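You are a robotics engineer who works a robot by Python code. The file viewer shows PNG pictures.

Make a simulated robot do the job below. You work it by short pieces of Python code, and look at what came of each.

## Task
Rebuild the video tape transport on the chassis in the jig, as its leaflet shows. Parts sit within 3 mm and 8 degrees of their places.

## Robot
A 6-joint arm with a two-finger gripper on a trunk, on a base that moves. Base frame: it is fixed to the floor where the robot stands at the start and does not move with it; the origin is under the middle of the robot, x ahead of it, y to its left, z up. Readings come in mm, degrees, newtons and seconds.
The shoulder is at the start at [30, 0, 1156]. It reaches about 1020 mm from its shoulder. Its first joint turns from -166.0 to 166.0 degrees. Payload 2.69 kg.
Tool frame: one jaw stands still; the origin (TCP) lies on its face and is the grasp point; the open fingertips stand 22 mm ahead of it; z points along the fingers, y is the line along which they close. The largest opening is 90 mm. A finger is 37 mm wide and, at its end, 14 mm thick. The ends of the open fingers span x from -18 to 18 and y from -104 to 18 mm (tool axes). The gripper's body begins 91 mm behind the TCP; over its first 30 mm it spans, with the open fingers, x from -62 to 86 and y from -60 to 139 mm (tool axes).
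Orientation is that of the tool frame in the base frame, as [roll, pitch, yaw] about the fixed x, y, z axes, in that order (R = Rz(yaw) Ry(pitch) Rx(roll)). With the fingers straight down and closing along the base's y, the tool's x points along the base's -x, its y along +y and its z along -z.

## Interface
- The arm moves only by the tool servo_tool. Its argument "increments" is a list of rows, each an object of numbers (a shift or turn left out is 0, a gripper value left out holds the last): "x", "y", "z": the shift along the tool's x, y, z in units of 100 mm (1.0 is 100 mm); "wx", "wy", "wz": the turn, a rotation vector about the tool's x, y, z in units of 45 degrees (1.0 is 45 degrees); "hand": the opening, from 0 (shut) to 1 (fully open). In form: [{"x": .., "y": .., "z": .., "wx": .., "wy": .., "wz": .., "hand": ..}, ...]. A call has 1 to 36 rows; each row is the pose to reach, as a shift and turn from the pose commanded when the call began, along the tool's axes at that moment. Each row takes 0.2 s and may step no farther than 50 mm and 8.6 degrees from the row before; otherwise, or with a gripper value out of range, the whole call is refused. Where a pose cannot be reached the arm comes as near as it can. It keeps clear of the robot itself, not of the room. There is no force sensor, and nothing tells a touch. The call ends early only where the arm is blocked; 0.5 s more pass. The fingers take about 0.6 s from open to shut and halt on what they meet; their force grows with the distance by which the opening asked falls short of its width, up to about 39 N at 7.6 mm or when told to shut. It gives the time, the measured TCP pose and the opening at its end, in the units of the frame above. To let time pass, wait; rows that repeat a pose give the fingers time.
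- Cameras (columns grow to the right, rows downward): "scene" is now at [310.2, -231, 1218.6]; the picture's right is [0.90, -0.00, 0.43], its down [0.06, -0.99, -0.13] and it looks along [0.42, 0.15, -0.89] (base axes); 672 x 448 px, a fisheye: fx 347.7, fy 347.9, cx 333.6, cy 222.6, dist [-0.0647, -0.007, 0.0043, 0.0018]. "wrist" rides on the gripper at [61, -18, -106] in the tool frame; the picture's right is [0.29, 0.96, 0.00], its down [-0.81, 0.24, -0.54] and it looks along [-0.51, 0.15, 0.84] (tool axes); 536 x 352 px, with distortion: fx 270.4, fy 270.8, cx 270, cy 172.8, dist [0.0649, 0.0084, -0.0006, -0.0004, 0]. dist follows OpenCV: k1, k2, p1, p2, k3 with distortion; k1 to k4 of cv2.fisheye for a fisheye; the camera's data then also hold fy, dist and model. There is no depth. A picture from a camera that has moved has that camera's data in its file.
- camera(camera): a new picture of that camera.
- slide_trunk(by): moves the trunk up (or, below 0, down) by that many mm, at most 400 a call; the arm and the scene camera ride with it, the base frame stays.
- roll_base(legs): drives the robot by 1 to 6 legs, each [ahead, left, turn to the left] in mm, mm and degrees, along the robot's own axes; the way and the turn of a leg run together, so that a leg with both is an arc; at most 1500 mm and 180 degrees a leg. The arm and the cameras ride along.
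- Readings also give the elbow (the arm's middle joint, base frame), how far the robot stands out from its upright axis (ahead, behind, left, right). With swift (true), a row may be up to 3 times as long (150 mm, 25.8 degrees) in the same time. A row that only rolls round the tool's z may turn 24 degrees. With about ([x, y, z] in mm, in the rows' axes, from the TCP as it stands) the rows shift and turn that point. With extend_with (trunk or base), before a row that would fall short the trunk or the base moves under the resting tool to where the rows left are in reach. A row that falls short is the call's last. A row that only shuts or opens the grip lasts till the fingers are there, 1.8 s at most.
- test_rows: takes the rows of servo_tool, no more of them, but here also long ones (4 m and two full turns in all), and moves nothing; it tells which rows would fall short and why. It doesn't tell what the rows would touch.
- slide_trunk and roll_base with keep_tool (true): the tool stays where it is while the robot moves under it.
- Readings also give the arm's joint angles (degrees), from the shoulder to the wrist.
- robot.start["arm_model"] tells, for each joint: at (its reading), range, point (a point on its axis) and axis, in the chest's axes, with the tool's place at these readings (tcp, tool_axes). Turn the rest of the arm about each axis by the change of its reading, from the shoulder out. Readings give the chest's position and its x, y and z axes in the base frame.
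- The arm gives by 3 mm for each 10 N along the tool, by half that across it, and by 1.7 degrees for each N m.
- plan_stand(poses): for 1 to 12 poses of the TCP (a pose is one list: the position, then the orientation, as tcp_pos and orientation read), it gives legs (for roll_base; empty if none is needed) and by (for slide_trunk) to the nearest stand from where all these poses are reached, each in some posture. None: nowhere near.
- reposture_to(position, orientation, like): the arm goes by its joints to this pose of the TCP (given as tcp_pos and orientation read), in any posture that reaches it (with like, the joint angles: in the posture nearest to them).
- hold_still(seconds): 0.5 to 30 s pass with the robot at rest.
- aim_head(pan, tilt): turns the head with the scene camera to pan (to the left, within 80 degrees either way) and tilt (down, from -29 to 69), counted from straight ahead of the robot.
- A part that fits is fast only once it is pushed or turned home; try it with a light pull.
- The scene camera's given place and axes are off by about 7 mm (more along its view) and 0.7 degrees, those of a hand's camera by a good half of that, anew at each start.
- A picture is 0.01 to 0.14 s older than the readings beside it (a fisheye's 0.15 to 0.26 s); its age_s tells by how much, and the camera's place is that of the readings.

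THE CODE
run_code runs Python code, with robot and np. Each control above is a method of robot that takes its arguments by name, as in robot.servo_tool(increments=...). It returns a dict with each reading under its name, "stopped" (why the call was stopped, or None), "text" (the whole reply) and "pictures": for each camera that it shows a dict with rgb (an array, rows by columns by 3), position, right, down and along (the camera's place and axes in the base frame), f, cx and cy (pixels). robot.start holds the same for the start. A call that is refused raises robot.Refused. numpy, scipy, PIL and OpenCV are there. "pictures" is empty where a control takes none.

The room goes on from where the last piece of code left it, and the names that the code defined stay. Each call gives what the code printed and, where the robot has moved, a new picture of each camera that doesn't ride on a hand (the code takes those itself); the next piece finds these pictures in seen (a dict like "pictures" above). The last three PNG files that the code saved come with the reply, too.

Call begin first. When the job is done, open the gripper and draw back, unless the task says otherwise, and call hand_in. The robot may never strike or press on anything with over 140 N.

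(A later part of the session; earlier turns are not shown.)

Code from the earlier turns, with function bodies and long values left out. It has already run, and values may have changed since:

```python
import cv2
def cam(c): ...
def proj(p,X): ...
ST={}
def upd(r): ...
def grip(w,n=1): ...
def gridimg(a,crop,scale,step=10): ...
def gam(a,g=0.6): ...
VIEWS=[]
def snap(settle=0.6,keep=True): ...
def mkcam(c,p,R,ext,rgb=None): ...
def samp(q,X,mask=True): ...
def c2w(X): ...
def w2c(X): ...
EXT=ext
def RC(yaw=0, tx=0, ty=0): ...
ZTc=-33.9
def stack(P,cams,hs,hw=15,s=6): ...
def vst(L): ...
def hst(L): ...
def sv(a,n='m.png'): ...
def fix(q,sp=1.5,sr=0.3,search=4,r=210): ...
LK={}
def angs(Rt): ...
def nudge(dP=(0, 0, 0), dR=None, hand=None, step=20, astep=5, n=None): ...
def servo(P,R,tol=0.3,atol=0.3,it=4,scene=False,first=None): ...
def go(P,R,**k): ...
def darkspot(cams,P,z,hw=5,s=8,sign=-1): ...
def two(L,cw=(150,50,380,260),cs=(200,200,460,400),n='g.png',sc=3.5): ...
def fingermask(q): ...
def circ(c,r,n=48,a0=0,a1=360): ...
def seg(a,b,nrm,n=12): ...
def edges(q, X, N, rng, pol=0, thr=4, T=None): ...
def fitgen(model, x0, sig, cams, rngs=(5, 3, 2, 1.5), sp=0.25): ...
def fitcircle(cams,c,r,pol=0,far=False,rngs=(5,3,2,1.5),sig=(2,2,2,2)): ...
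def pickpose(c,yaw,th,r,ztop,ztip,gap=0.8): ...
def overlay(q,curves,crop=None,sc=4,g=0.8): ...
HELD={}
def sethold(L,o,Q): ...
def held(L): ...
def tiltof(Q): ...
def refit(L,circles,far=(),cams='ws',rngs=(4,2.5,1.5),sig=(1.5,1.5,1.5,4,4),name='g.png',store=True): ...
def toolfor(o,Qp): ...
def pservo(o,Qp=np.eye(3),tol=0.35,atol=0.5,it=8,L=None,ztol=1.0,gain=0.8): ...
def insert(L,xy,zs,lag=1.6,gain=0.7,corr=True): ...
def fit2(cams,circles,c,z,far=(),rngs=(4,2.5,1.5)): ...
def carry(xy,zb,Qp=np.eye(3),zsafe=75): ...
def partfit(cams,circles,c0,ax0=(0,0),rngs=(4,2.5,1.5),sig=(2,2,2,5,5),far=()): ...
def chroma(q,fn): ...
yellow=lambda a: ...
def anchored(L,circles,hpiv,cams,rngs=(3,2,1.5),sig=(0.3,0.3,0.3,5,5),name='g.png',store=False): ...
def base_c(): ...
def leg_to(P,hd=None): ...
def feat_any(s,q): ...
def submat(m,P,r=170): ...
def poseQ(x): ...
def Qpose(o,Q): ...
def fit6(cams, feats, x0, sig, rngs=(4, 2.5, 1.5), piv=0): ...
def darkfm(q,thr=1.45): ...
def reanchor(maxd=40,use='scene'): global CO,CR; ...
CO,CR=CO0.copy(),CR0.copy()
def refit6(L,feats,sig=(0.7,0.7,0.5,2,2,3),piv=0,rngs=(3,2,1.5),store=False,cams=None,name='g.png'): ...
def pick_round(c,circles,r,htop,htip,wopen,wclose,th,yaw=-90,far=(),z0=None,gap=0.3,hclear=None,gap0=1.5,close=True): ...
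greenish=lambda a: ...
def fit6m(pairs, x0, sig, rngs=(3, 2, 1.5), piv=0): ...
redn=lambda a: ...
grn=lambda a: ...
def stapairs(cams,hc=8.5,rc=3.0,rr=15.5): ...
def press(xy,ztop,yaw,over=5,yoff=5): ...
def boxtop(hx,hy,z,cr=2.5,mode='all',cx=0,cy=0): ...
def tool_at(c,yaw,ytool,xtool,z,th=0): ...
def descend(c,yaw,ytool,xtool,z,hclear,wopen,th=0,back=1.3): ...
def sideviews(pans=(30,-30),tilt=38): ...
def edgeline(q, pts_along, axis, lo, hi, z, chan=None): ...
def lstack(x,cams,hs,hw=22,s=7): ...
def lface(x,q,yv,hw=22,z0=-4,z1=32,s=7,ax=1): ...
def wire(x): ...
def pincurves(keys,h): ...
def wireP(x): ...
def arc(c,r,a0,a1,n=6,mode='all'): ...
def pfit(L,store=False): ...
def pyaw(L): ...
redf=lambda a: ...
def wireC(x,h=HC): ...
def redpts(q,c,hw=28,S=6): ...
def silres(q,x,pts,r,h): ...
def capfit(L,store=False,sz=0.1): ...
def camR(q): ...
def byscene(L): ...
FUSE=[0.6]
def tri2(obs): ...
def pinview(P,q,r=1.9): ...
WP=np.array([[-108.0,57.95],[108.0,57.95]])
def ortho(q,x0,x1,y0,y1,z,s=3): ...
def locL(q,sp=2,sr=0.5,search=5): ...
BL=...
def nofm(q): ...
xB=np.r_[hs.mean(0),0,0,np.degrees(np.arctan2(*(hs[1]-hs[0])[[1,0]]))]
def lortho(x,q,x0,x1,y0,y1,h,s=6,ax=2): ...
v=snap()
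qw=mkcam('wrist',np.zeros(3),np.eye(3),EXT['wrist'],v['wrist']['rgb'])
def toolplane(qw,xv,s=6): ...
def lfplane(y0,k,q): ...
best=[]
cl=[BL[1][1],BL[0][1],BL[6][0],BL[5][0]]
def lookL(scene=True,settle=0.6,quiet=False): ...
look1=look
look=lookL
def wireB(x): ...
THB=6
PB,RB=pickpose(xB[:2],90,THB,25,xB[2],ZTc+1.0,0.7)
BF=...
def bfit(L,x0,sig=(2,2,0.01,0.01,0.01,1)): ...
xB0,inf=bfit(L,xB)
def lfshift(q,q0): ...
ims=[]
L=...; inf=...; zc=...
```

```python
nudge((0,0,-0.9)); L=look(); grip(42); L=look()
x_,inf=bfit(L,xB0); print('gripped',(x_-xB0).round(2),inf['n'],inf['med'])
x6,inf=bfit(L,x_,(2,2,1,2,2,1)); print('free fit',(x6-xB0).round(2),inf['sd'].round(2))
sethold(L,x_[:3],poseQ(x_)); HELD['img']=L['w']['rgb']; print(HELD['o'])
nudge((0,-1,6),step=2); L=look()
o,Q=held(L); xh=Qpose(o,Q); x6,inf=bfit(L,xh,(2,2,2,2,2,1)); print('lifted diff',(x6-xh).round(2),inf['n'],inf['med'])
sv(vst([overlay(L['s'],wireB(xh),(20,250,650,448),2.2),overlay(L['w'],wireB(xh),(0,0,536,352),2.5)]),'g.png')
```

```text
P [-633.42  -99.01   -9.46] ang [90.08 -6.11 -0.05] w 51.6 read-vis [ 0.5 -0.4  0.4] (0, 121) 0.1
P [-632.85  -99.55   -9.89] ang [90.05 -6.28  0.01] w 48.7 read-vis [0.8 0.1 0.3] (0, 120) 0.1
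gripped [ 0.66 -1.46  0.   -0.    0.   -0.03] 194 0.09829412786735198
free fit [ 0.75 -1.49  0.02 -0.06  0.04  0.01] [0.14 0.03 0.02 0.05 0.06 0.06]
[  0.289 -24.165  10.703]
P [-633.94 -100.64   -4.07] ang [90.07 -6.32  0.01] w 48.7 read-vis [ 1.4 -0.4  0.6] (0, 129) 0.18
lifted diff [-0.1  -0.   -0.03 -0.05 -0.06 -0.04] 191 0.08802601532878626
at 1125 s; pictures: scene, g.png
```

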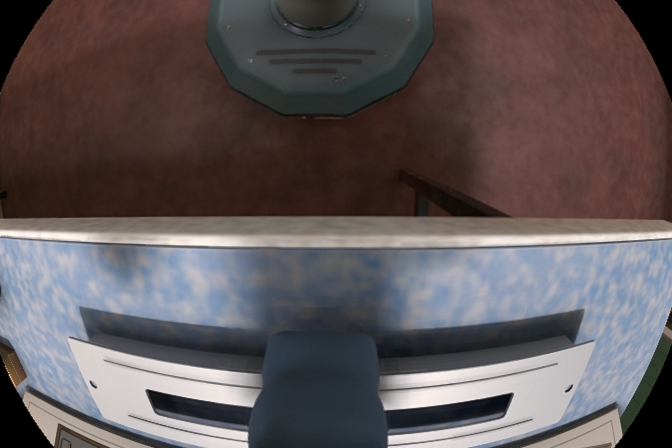

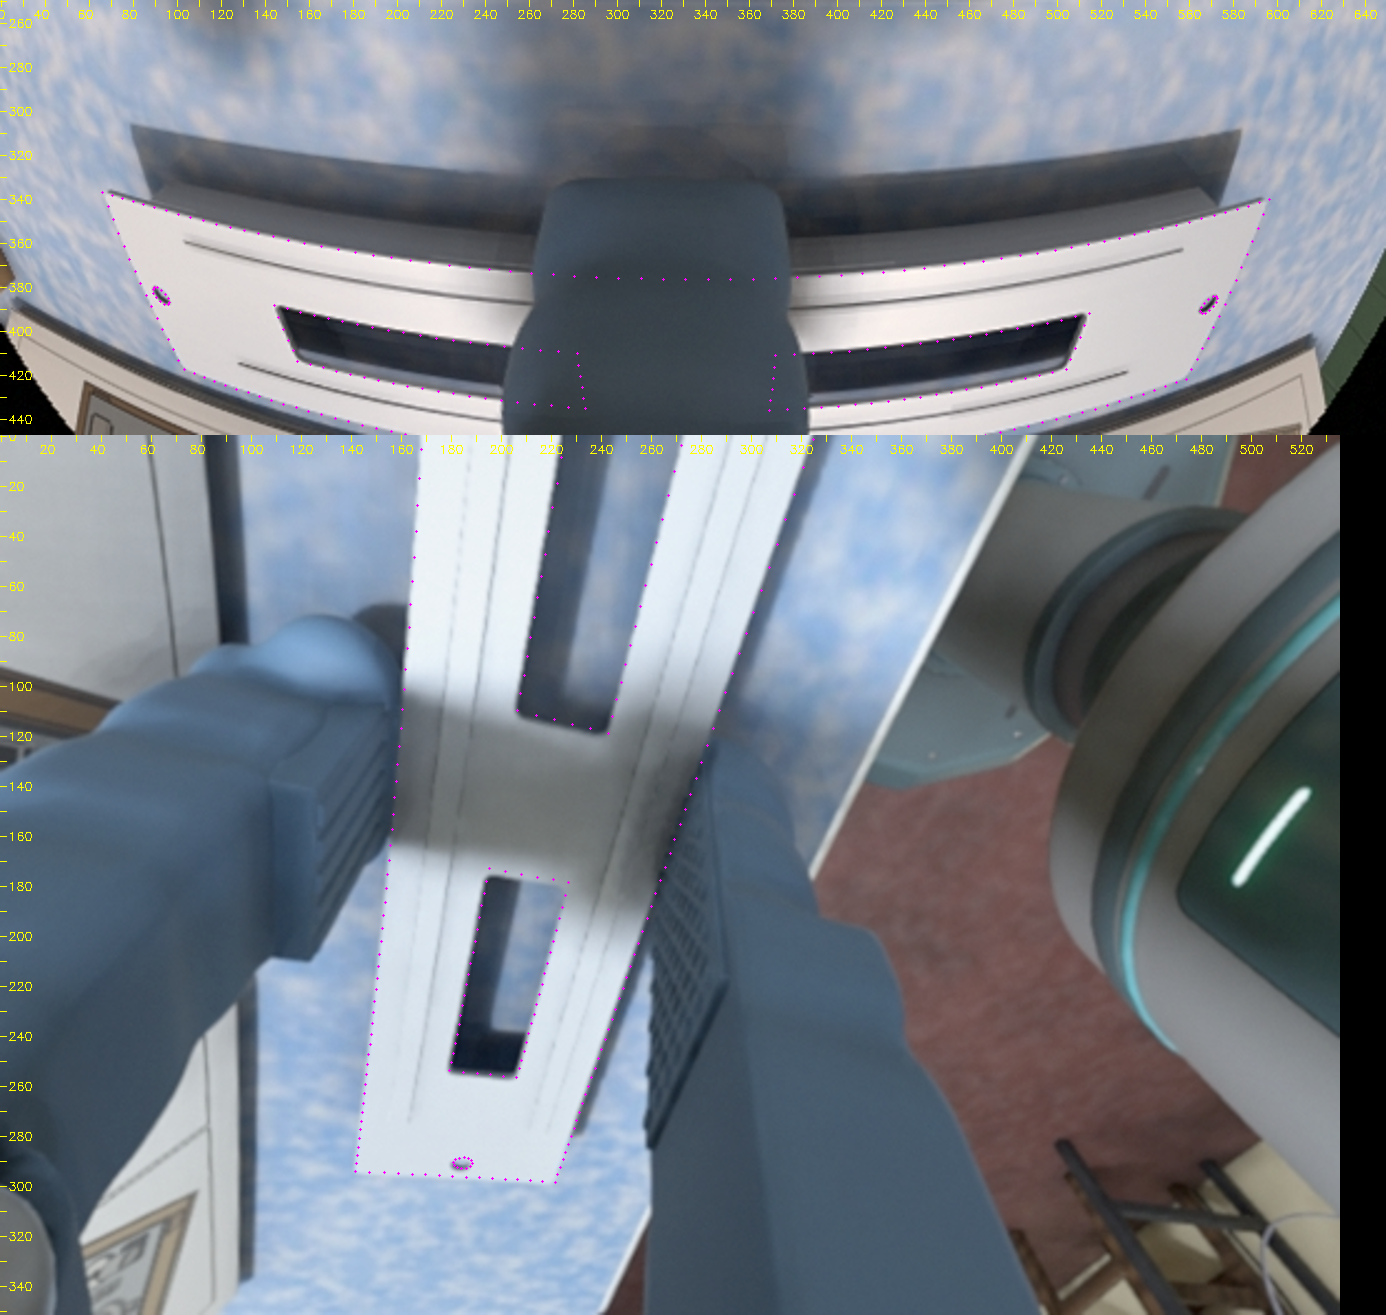

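```python
nudge((0,-5,40),step=8); L=look()
nudge((0,0,190),step=20)
print(w2c(ST['p']))
leg_to((0,-470))
look=look1; FUSE[0]=0
print(w2c(ST['p']),ST['w'])
L=look(True)
o,Q=held(L); xh=Qpose(o,Q); print(xh)
sv(vst([overlay(L['s'],wireB(xh),(20,250,650,448),2.2),overlay(L['w'],wireB(xh),(0,0,536,352),2.5)]),'g.png')
```

```text
P [-633.52 -104.44   36.11] ang [90.05 -6.28  0.02] w 48.7 read-vis [ 0.8  0.8 -0.5] (0, 114) 0.28
[-632.927 -106.884  226.767]
base (array([   5.998, -473.388]), np.float64(88.32923922524203)) None [459.0, 270.0, 270.0, 270.0]
[-23.847 -94.345 225.481] 48.7
Traceback (most recent call last):
  File "code46", line 33, in look
    qw=fix(mkcam('wrist',ST['p'],ST['R'],EXT['wrist'],cam('wrist')['rgb']))
  File "code46", line 12, in fix
    X,uv=markobs(q,search+2); nm=len(X)
         ~~~~~~~^^^^^^^^^^^^
  File "code41", line 45, in markobs
    B=blobs(q,CO[2],CO[0]-135,CO[0]+135,CO[1]-145,CO[1]+145); MKw=c2w(MKC); m=match(B,MKw,maxd)
  File "code22", line 10, in blobs
    a=ortho(p,x0,x1,y0,y1,z,s,0).astype(np.float32).mean(2)
      ~~~~~^^^^^^^^^^^^^^^^^^^^^
TypeError: ortho() takes from 6 to 7 positional arguments but 8 were given
at 1134 s; pictures: scene
```

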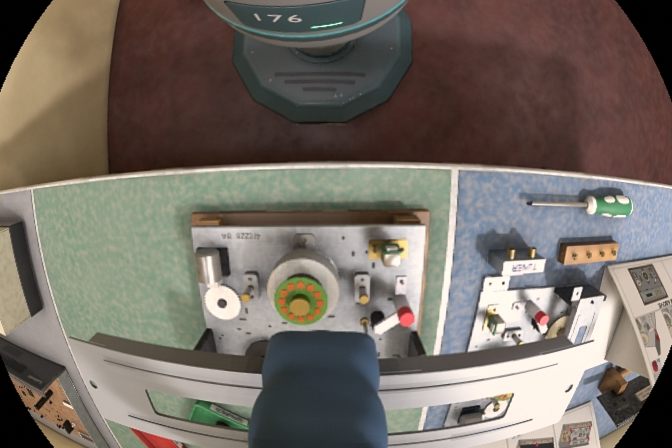

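```python
import linecache,ast
found=[]
for k in list(linecache.cache):
    if k.startswith('code'):
        src=''.join(linecache.getlines(k))
        if 'def ortho(' in src:
            for nd in ast.parse(src).body:
                if isinstance(nd,ast.FunctionDef) and nd.name=='ortho': found.append((k,ast.get_source_segment(src,nd)))
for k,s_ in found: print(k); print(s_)
# other clashes?
mine=['wire','arc','pfit','wireP','pincurves','pyaw','redpts','silres','capfit','wireC','camR','byscene','pinview','tri2','locL','nofm','lortho','toolplane','lfplane','lookL','wireB','bfit','lfshift','f','s','q','v','cr','hs','ref','obs','rel','best','cl','cc','pc','ac','pv','d','e','o','A','B','I','m','a','b','k','P','R','Q','R0','TH','HC','BF','CF','SC','BC','BL','BV','WV','WP','PB','RB','AX','AY','PY','QA','QC','ims','loc','tgt','names','n']
defs={}
for k in list(linecache.cache):
    if k.startswith('code'):
        try:
            for nd in ast.parse(''.join(linecache.getlines(k))).body:
                if isinstance(nd,ast.FunctionDef): defs.setdefault(nd.name,[]).append(k)
        except Exception: pass
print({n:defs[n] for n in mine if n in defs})
```

```text
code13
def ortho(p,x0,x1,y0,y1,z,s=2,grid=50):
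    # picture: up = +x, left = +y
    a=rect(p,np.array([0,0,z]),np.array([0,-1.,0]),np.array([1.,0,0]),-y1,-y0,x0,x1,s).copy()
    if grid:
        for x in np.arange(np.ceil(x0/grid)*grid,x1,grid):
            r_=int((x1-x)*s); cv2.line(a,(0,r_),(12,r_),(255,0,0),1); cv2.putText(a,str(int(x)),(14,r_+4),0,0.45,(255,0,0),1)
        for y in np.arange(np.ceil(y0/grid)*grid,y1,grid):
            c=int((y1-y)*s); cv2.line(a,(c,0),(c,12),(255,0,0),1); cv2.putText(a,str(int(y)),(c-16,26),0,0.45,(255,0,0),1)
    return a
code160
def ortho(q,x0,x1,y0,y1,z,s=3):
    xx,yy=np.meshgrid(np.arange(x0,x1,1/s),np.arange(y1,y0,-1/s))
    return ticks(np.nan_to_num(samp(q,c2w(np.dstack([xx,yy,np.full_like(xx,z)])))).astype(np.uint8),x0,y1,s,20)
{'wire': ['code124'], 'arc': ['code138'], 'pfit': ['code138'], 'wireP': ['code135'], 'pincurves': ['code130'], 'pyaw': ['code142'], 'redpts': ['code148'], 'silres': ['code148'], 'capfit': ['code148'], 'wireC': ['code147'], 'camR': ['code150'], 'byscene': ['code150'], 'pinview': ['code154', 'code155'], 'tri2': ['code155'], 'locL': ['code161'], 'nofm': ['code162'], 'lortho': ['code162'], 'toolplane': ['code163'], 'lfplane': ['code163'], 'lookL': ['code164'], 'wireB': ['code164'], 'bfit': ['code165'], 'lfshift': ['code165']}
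at 1134 s; pictures: none, as the robot has not moved
```

```python
exec(found[0][1])
ZW=45.0
bxy=WP.mean(0)
def lookB(scene=True,settle=0.6,quiet=False):
    if settle: upd(robot.hold_still(seconds=settle))
    qs=fix(mkcam('scene',ST['p'],ST['R'],EXT['scene'],cam('scene')['rgb']),2,0.4,5)
    L=dict(s=nofm(qs),width=ST['w'],read=w2c(ST['p']))
    L['P'],L['R']=byscene(L); L['Rt']=CR@L['R']; L['pt']=c2w(L['P'])
    L['w']=nofm(mkcam('wrist',L['pt'],L['Rt'],EXT['wrist'],cam('wrist')['rgb'])); L['w'].update(n=qs['n'],e=qs['e'])
    LK.clear(); LK.update(L)
    if not quiet: print('P',L['P'].round(2),'ang',angs(L['Rt']).round(2),'w',ST['w'],'read-vis',(L['read']-L['P']).round(1),qs['n'],qs['e'])
    return L
look=lookB
P,R=toolfor((*bxy,110),np.eye(3)); print(P,angs(R))
go(np.r_[P[:2],200],R,step=25); go(P,R,step=20)
L=look()
o,Q=held(L); xh=Qpose(o,Q); x6,inf=bfit(L,xh,(2,2,2,2,2,1)); print(xh.round(2),'diff',(x6-xh).round(2),inf['n'],inf['med'])
wpc=[c2w(circ((*p,z),r,12)[0]) for p in WP for z,r in((45,1.9),(50,1.1))]
sv(vst([overlay(L['s'],wireB(xh)+wpc,(20,200,650,448),2.2),overlay(L['w'],wireB(xh)+wpc,(0,0,536,352),2.5)]),'g.png')
```

```text
[ -0.261  35.1   123.281] [90.078 -6.277  0.016]
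P [ -1.33  35.92 122.39] ang [90.46 -6.47 -0.04] w 48.7 read-vis [2.8 0.1 1.6] (17, 30) 0.14
[ -1.24  58.73 109.03  -0.19   0.06   0.38] diff [0.4  0.04 0.04 0.21 0.17 0.17] 179 0.13477288669686815
at 1137 s; pictures: scene, g.png
```

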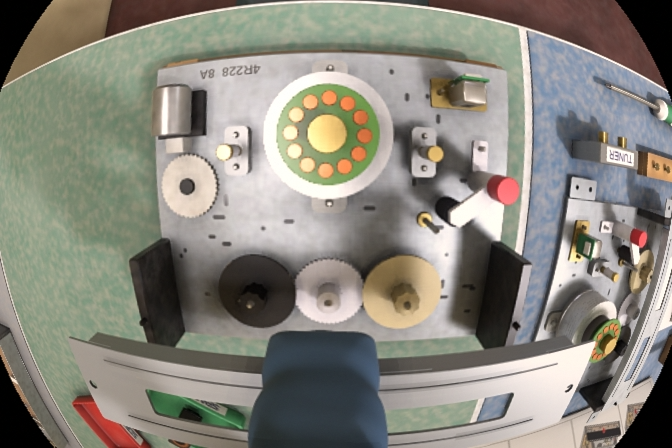

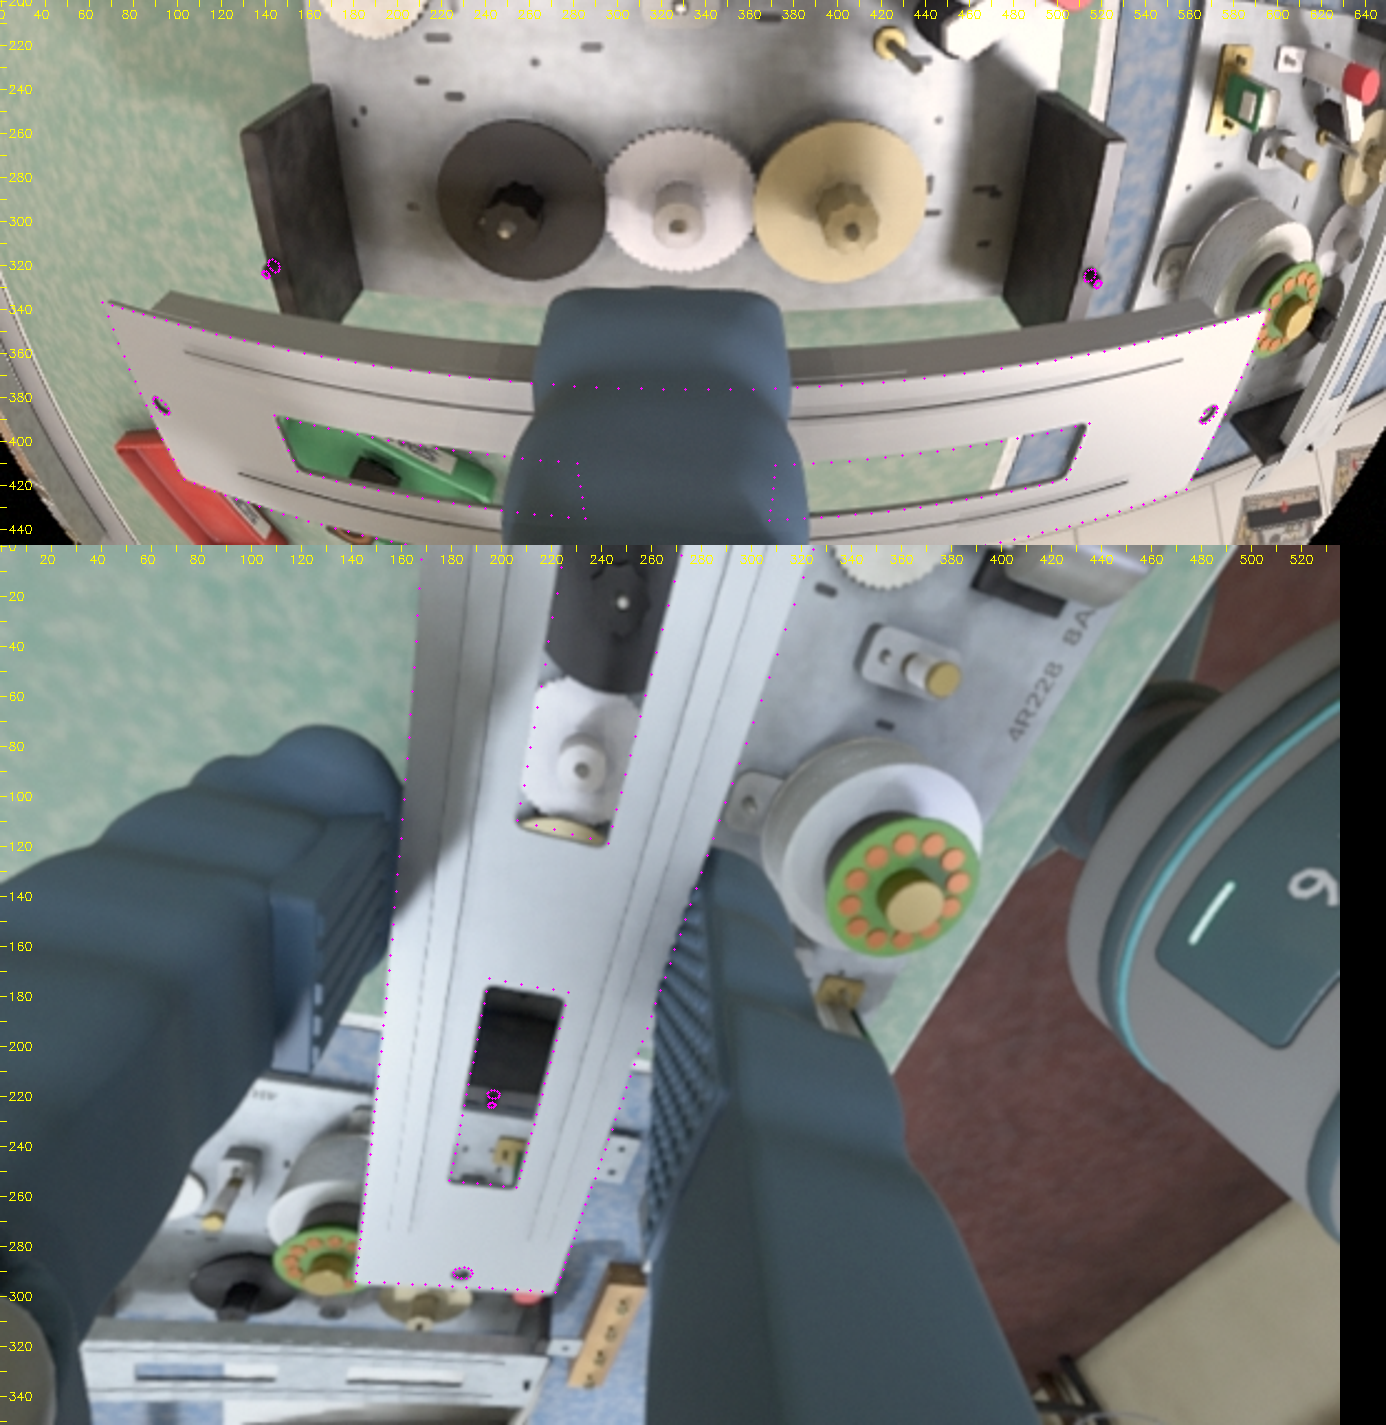

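```python
S_=3
xx,ss=np.meshgrid(np.arange(-835,-395,1/S_),np.arange(312,-4,-1/S_))
ca_,sa_=0.555/np.hypot(1,0.555),1/np.hypot(1,0.555)
XL=c2w(np.dstack([xx,-26+ca_*ss,ZTc+sa_*ss]))
nL=CR@np.array([0,-sa_,ca_]); cand=[]
for i,v in enumerate(VIEWS):
    for nm in ('wrist','scene'):
        if nm=='scene' and (abs(v['head'][0])>1 or abs(v['head'][1]-20)>1): continue
        q=mkcam(nm,v['p'],v['R'],EXT[nm],v[nm]['rgb'])
        Xs=XL[::60,::60]; a=samp(q,Xs); ok=~np.isnan(a[...,0])
        d=q['position']-Xs; dist=np.linalg.norm(d,axis=-1); res=q['f']/dist*np.sqrt(np.clip((d@nL)/dist,0,1))
        cand.append(((res**2*ok).mean(),i,nm,q))
cand.sort(key=lambda t:-t[0]); print([(round(c[0],2),c[1],c[2]) for c in cand[:8]])
for k,n in zip(range(3),'abg'): sv(np.nan_to_num(samp(cand[k][3],XL)).astype(np.uint8),n+'.png')
```

```text
[(np.float64(0.49), 36, 'scene'), (np.float64(0.47), 31, 'scene'), (np.float64(0.37), 32, 'scene'), (np.float64(0.28), 26, 'scene'), (np.float64(0.26), 27, 'scene'), (np.float64(0.21), 29, 'scene'), (np.float64(0.2), 26, 'wrist'), (np.float64(0.2), 30, 'scene')]
at 1137 s; pictures: a.png, b.png, g.png
```

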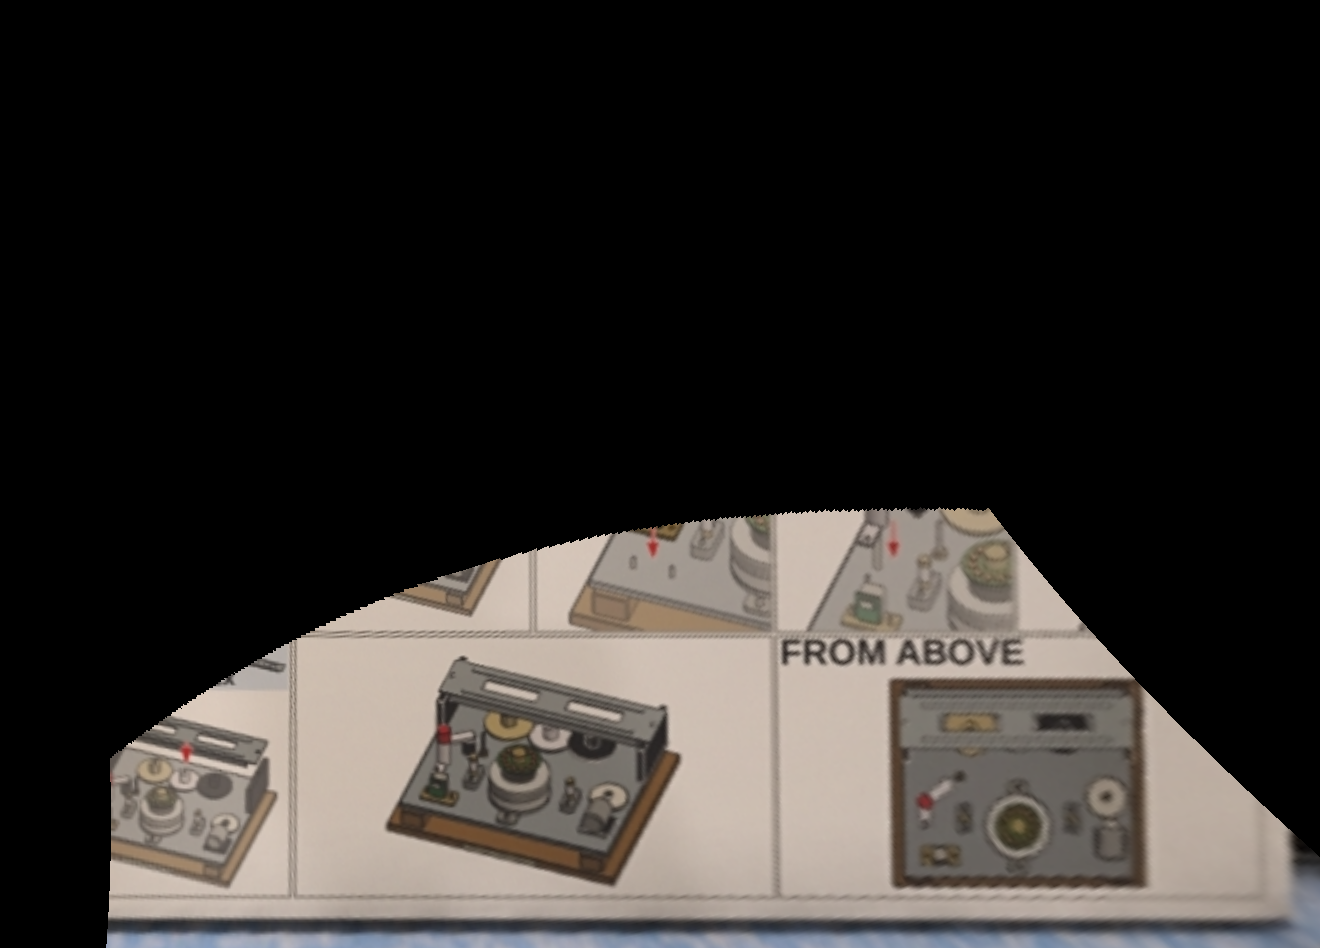

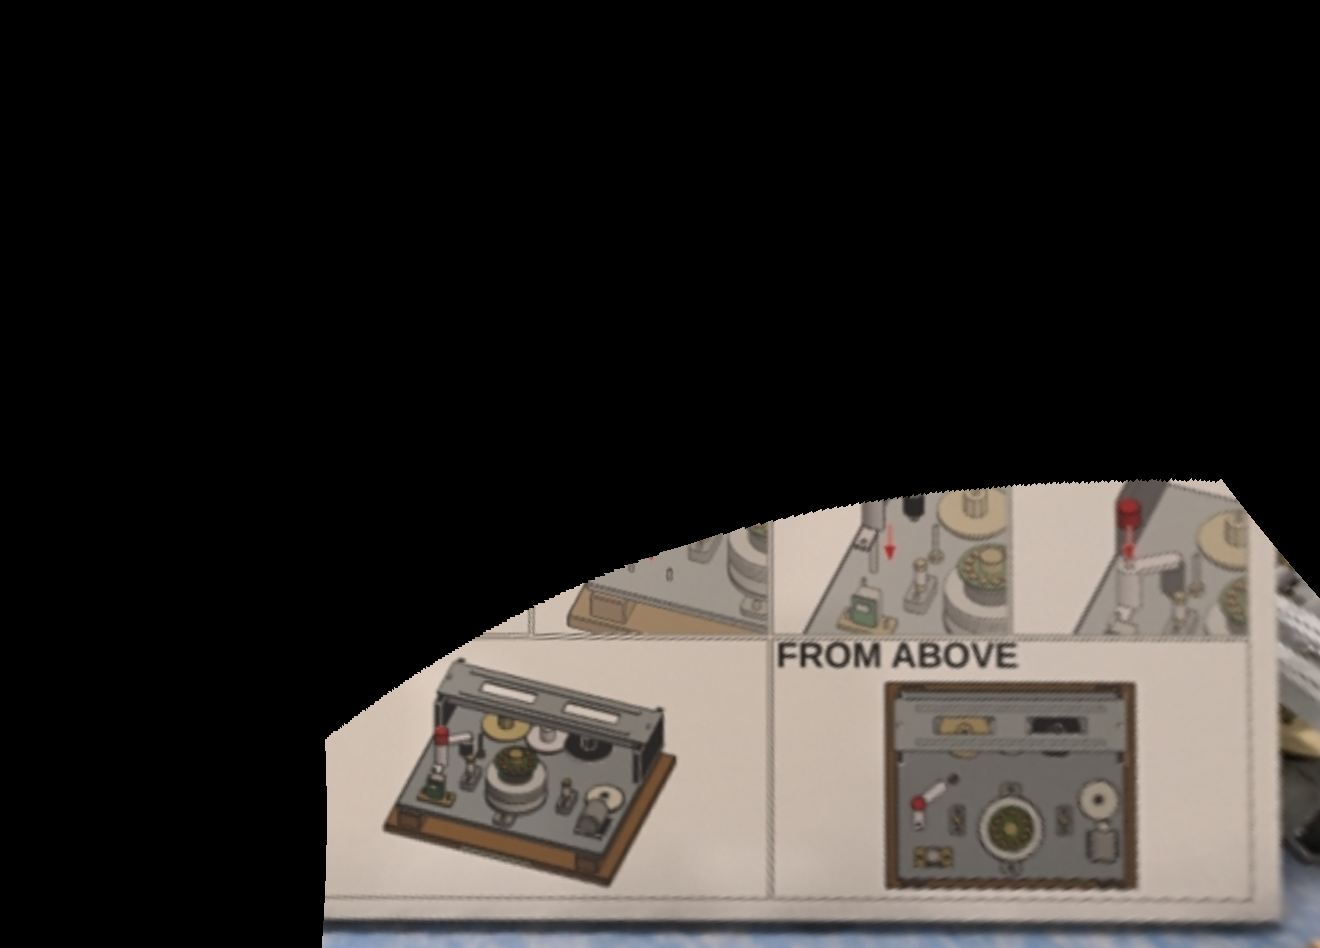

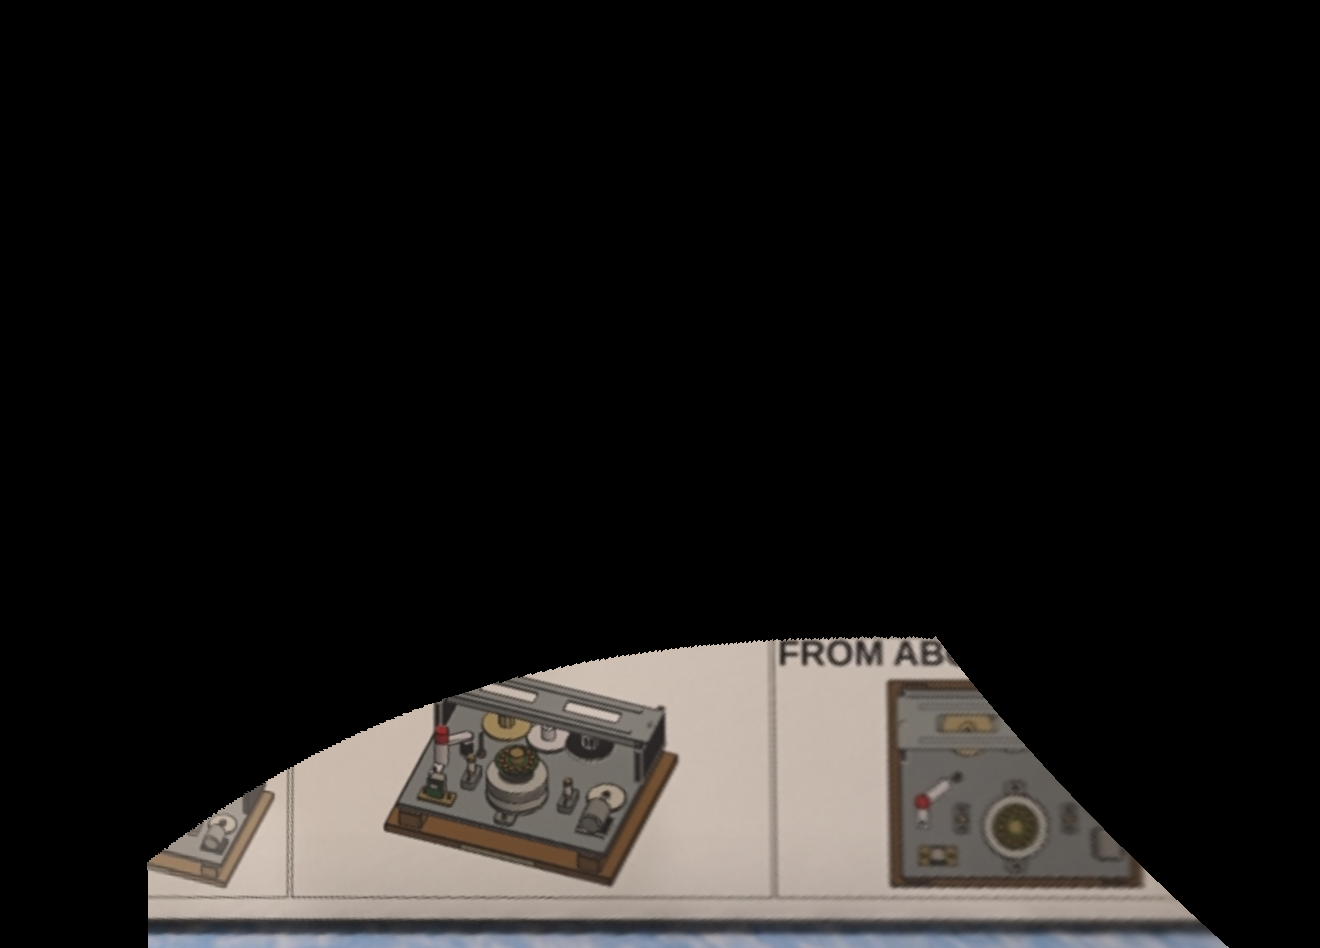

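```python
cand2=[]
for _,i,nm,q in cand:
    Xs=XL[:330:30,::60]; a=samp(q,Xs); ok=~np.isnan(a[...,0])
    d=q['position']-Xs; dist=np.linalg.norm(d,axis=-1); res=q['f']/dist*np.sqrt(np.clip((d@nL)/dist,0,1))
    cand2.append(((res**2*ok).mean(),i,nm,q))
cand2.sort(key=lambda t:-t[0]); print([(round(c[0],2),c[1],c[2]) for c in cand2[:8]])
for k,n in zip(range(2),'ab'): sv(np.nan_to_num(samp(cand2[k][3],XL[:660])).astype(np.uint8),n+'.png')
import glob,os; print(sorted(glob.glob('*.png'),key=os.path.getmtime))
```

```text
[(np.float64(0.21), 26, 'wrist'), (np.float64(0.02), 27, 'wrist'), (np.float64(0.0), 23, 'wrist'), (np.float64(0.0), 36, 'scene'), (np.float64(0.0), 31, 'scene'), (np.float64(0.0), 32, 'scene'), (np.float64(0.0), 26, 'scene'), (np.float64(0.0), 27, 'scene')]
['w.png', 's.png', 'l80.png', 'l210.png', 'l340.png', 'l325.png', 'l170.png', 'l60.png', 's0.png', 's1.png', 'g1.png', 'g2.png', 'g3.png', 'm.png', 'g.png', 'a.png', 'b.png']
at 1137 s; pictures: a.png, b.png
```

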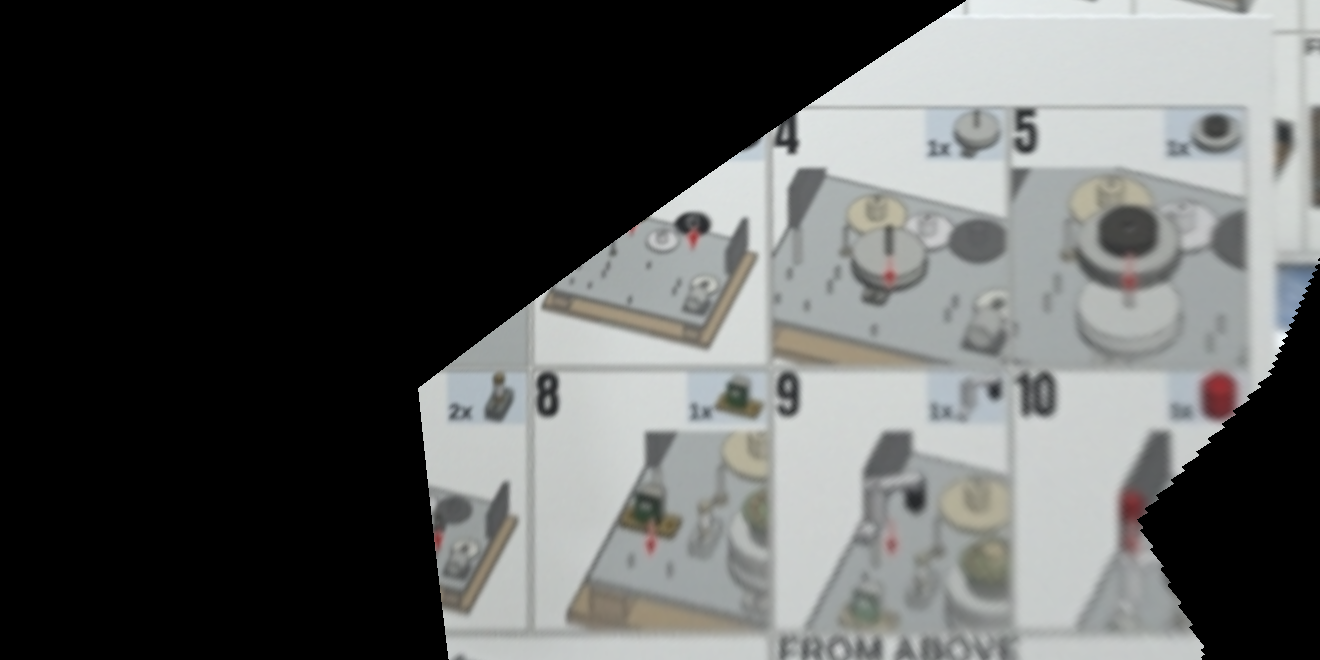

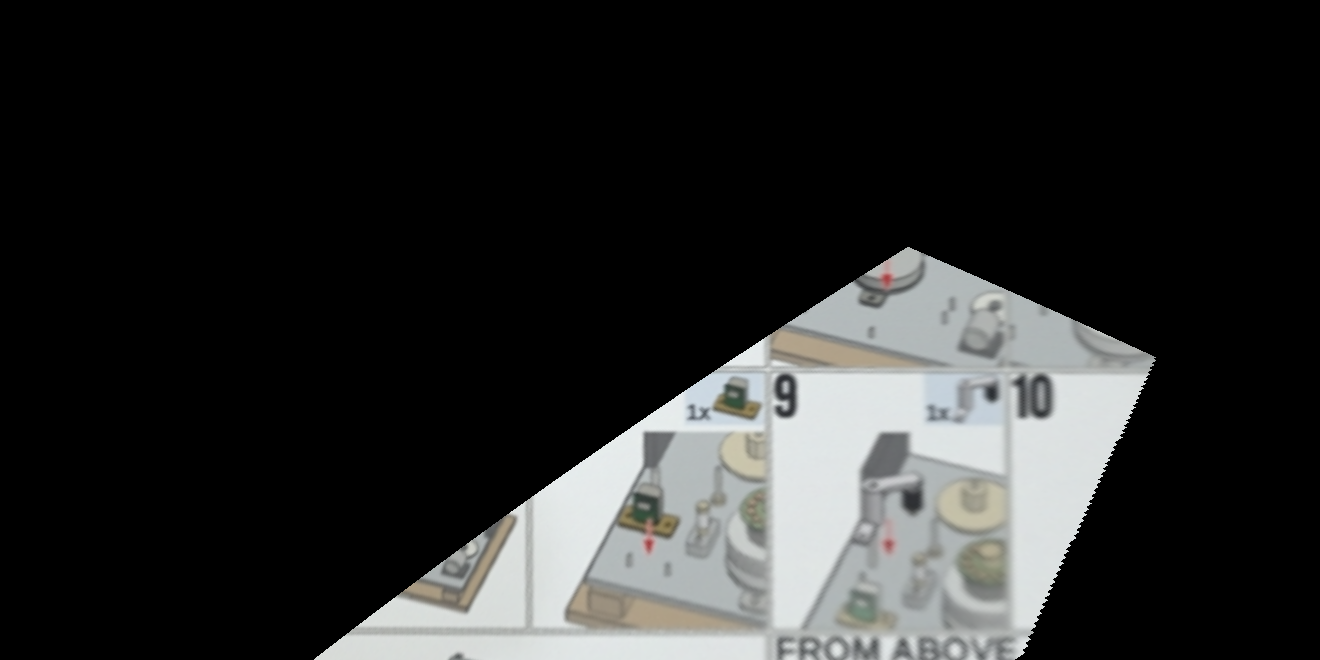

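```python
from PIL import Image
A=[np.array(Image.open(n).convert('RGB')) for n in ['l80.png','l210.png','l340.png','l325.png','l170.png','l60.png']]
print([a.shape for a in A])
A=[cv2.resize(a,None,fx=700/a.shape[1],fy=700/a.shape[1],interpolation=cv2.INTER_AREA) for a in A]
sv(vst([hst(A[:2]),hst(A[2:4]),hst(A[4:])]),'a.png')
```

```text
[(1260, 1200, 3), (1260, 1200, 3), (1260, 1200, 3), (880, 1280, 3), (880, 1280, 3), (880, 1280, 3)]
at 1137 s; pictures: a.png
```

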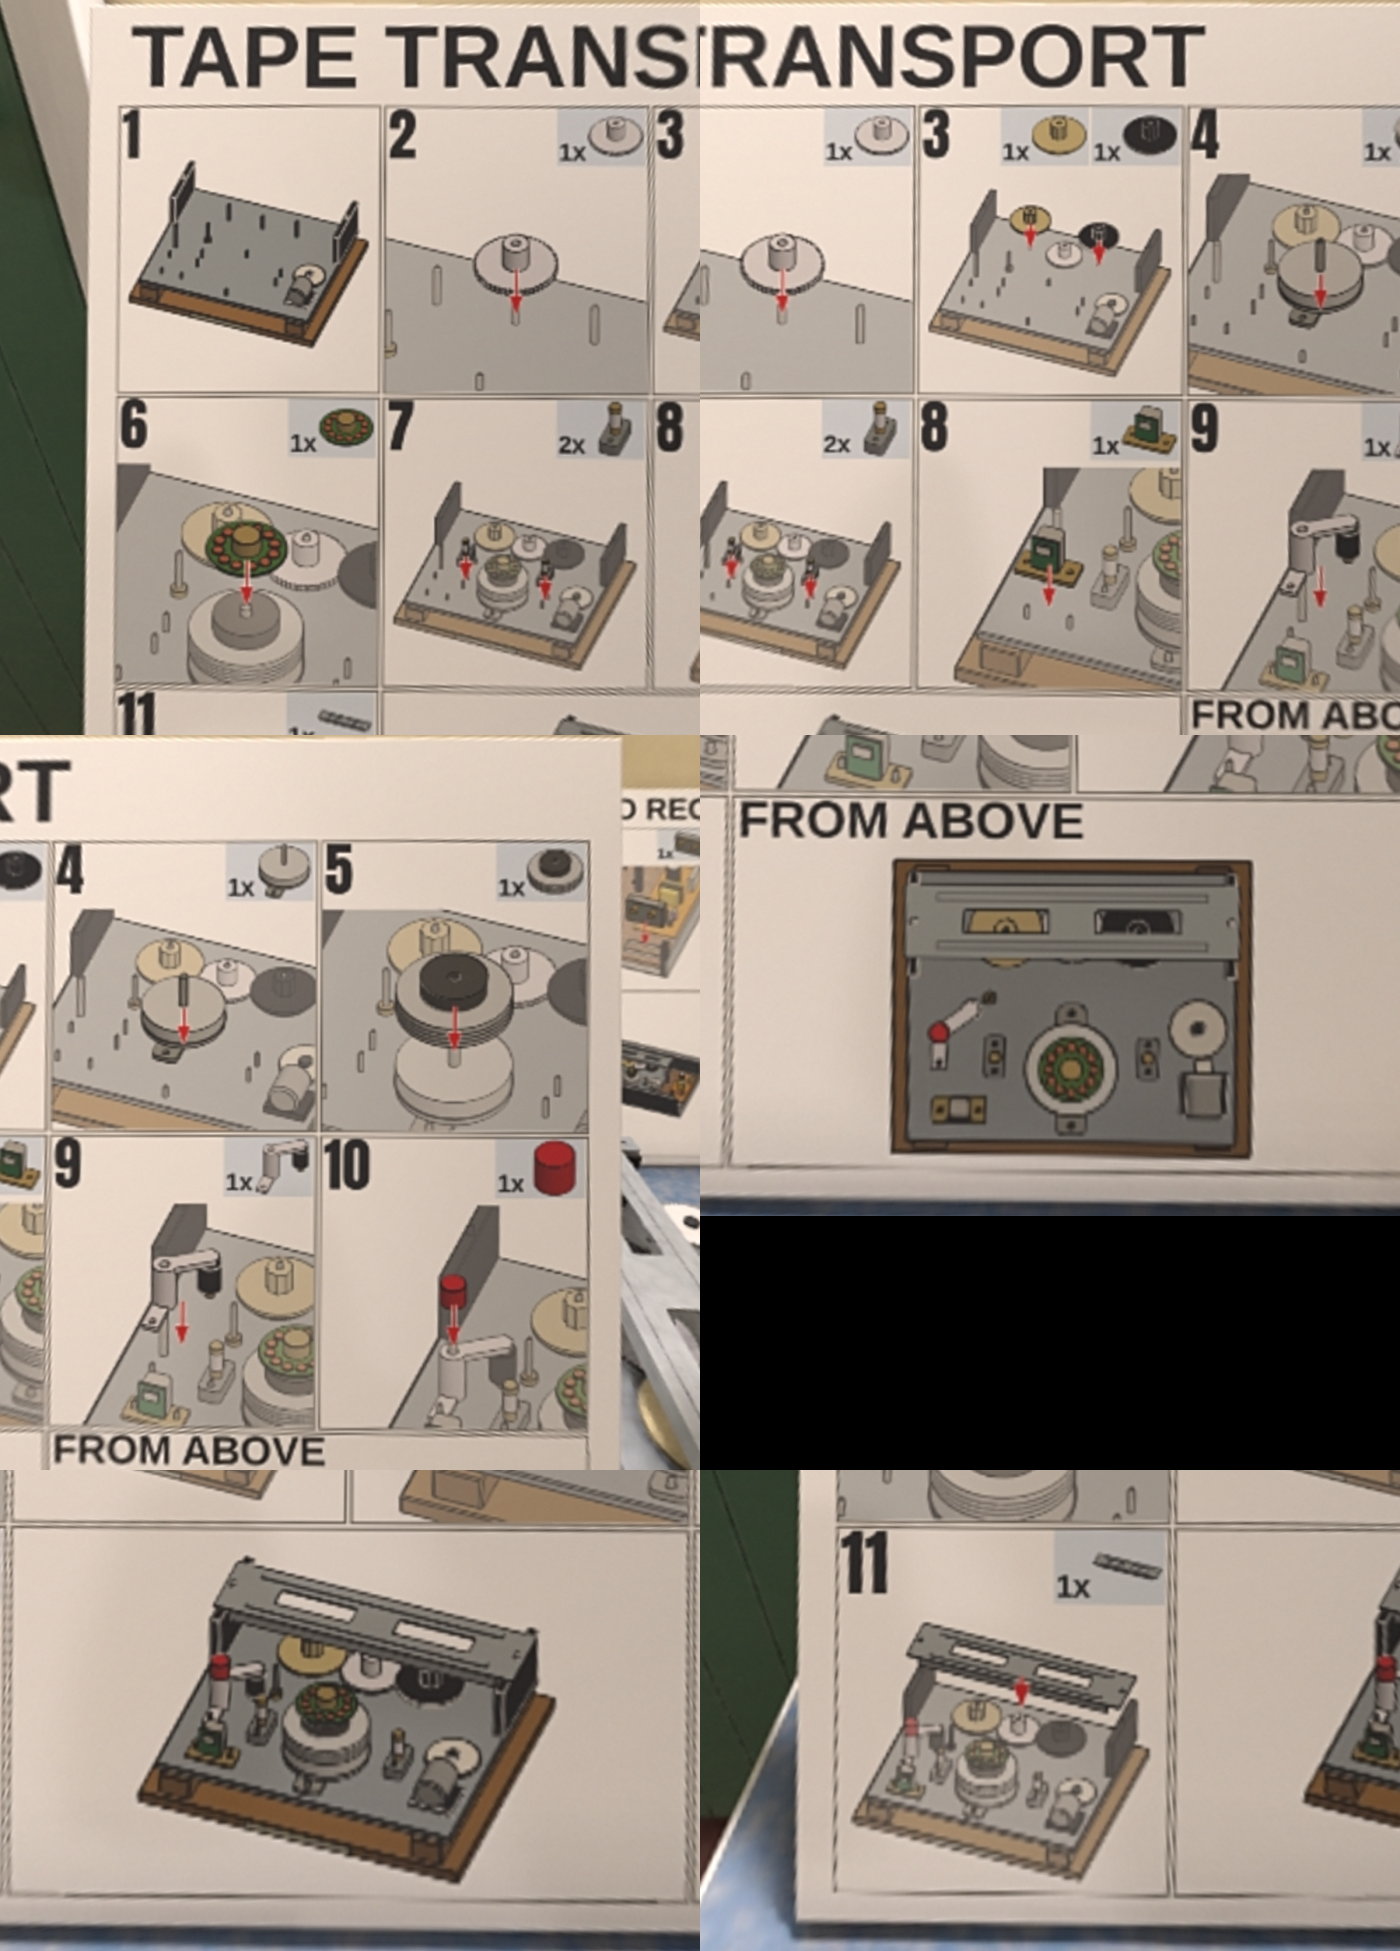

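```python
nudge((0,0,-38),step=10); L=look()
BW=[('c',(-107.7,0,0),2.3,'all',0),('s',(-16,-5.5,0),(-16,5.5,0),(1,0,0),'all'),('s',(16,-5.5,0),(16,5.5,0),(1,0,0),'all'),('s',(-113.5,-22,0),(-113.5,22,0),(1,0,0),'all'),
    ('s',(-110,25,0),(-30,25,0),(0,1,0),'all'),('s',(-110,-25,0),(-30,-25,0),(0,-1,0),'all'),('s',(22,25,0),(55,25,0),(0,1,0),'all'),('s',(22,-25,0),(50,-25,0),(0,-1,0),'all')]
qw=nofm(fix(mkcam('wrist',L['pt'],L['Rt'],EXT['wrist'],L['w']['rgb']),0.7,0.2,3)); print(qw['n'],qw['e'],qw['y'].round(2))
o,Q=held(L); xh=Qpose(o,Q); print(xh.round(2))
for nm,pairs in [('scene',[(L['s'],BF)]),('wrist rel',[(L['w'],BW)]),('wrist own',[(qw,BW)]),('both',[(L['s'],BF),(L['w'],BW)])]:
    x6,inf=fit6m(pairs,xh,(2,2,1,1,1,1),(2.5,1.5,1)); print(nm,(x6-xh).round(2),inf['sd'].round(2),inf['n'],round(inf['med'],2))
sv(hst([overlay(L['w'],wireB(xh)+wpc,(170,90,270,200),6),overlay(L['w'],wireB(xh)+wpc,(140,225,240,310),7)]),'a.png')
sv(hst([overlay(L['s'],wireB(xh)+wpc,(55,300,165,425),6),overlay(L['s'],wireB(xh)+wpc,(500,300,610,425),6)]),'g.png')
```

```text
P [-0.83 35.13 83.  ] ang [90.48 -6.43 -0.07] w 48.7 read-vis [ 1.7 -0.   0.6] (14, 33) 0.14
(7, 12) 0.17 [ 1.4  -2.05  0.49  0.05  0.16  0.02]
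[-0.74 57.94 69.66 -0.15  0.09  0.4 ]
scene [ 0.07 -0.04  0.05 -0.06  0.03  0.06] [0.16 0.04 0.03 0.06 0.06 0.06] 149 0.1
wrist rel [-1.6   0.22 -0.26 -0.23  0.1  -0.01] [0.05 0.02 0.06 0.15 0.03 0.02] 152 0.09
wrist own [ 0.54  0.86  0.32 -0.36  0.18  0.01] [0.05 0.02 0.06 0.15 0.03 0.02] 151 0.09
both [-0.16  0.15 -0.02  0.27  0.03  0.02] [0.08 0.02 0.03 0.07 0.03 0.02] 282 0.24
at 1139 s; pictures: scene, a.png, g.png
```

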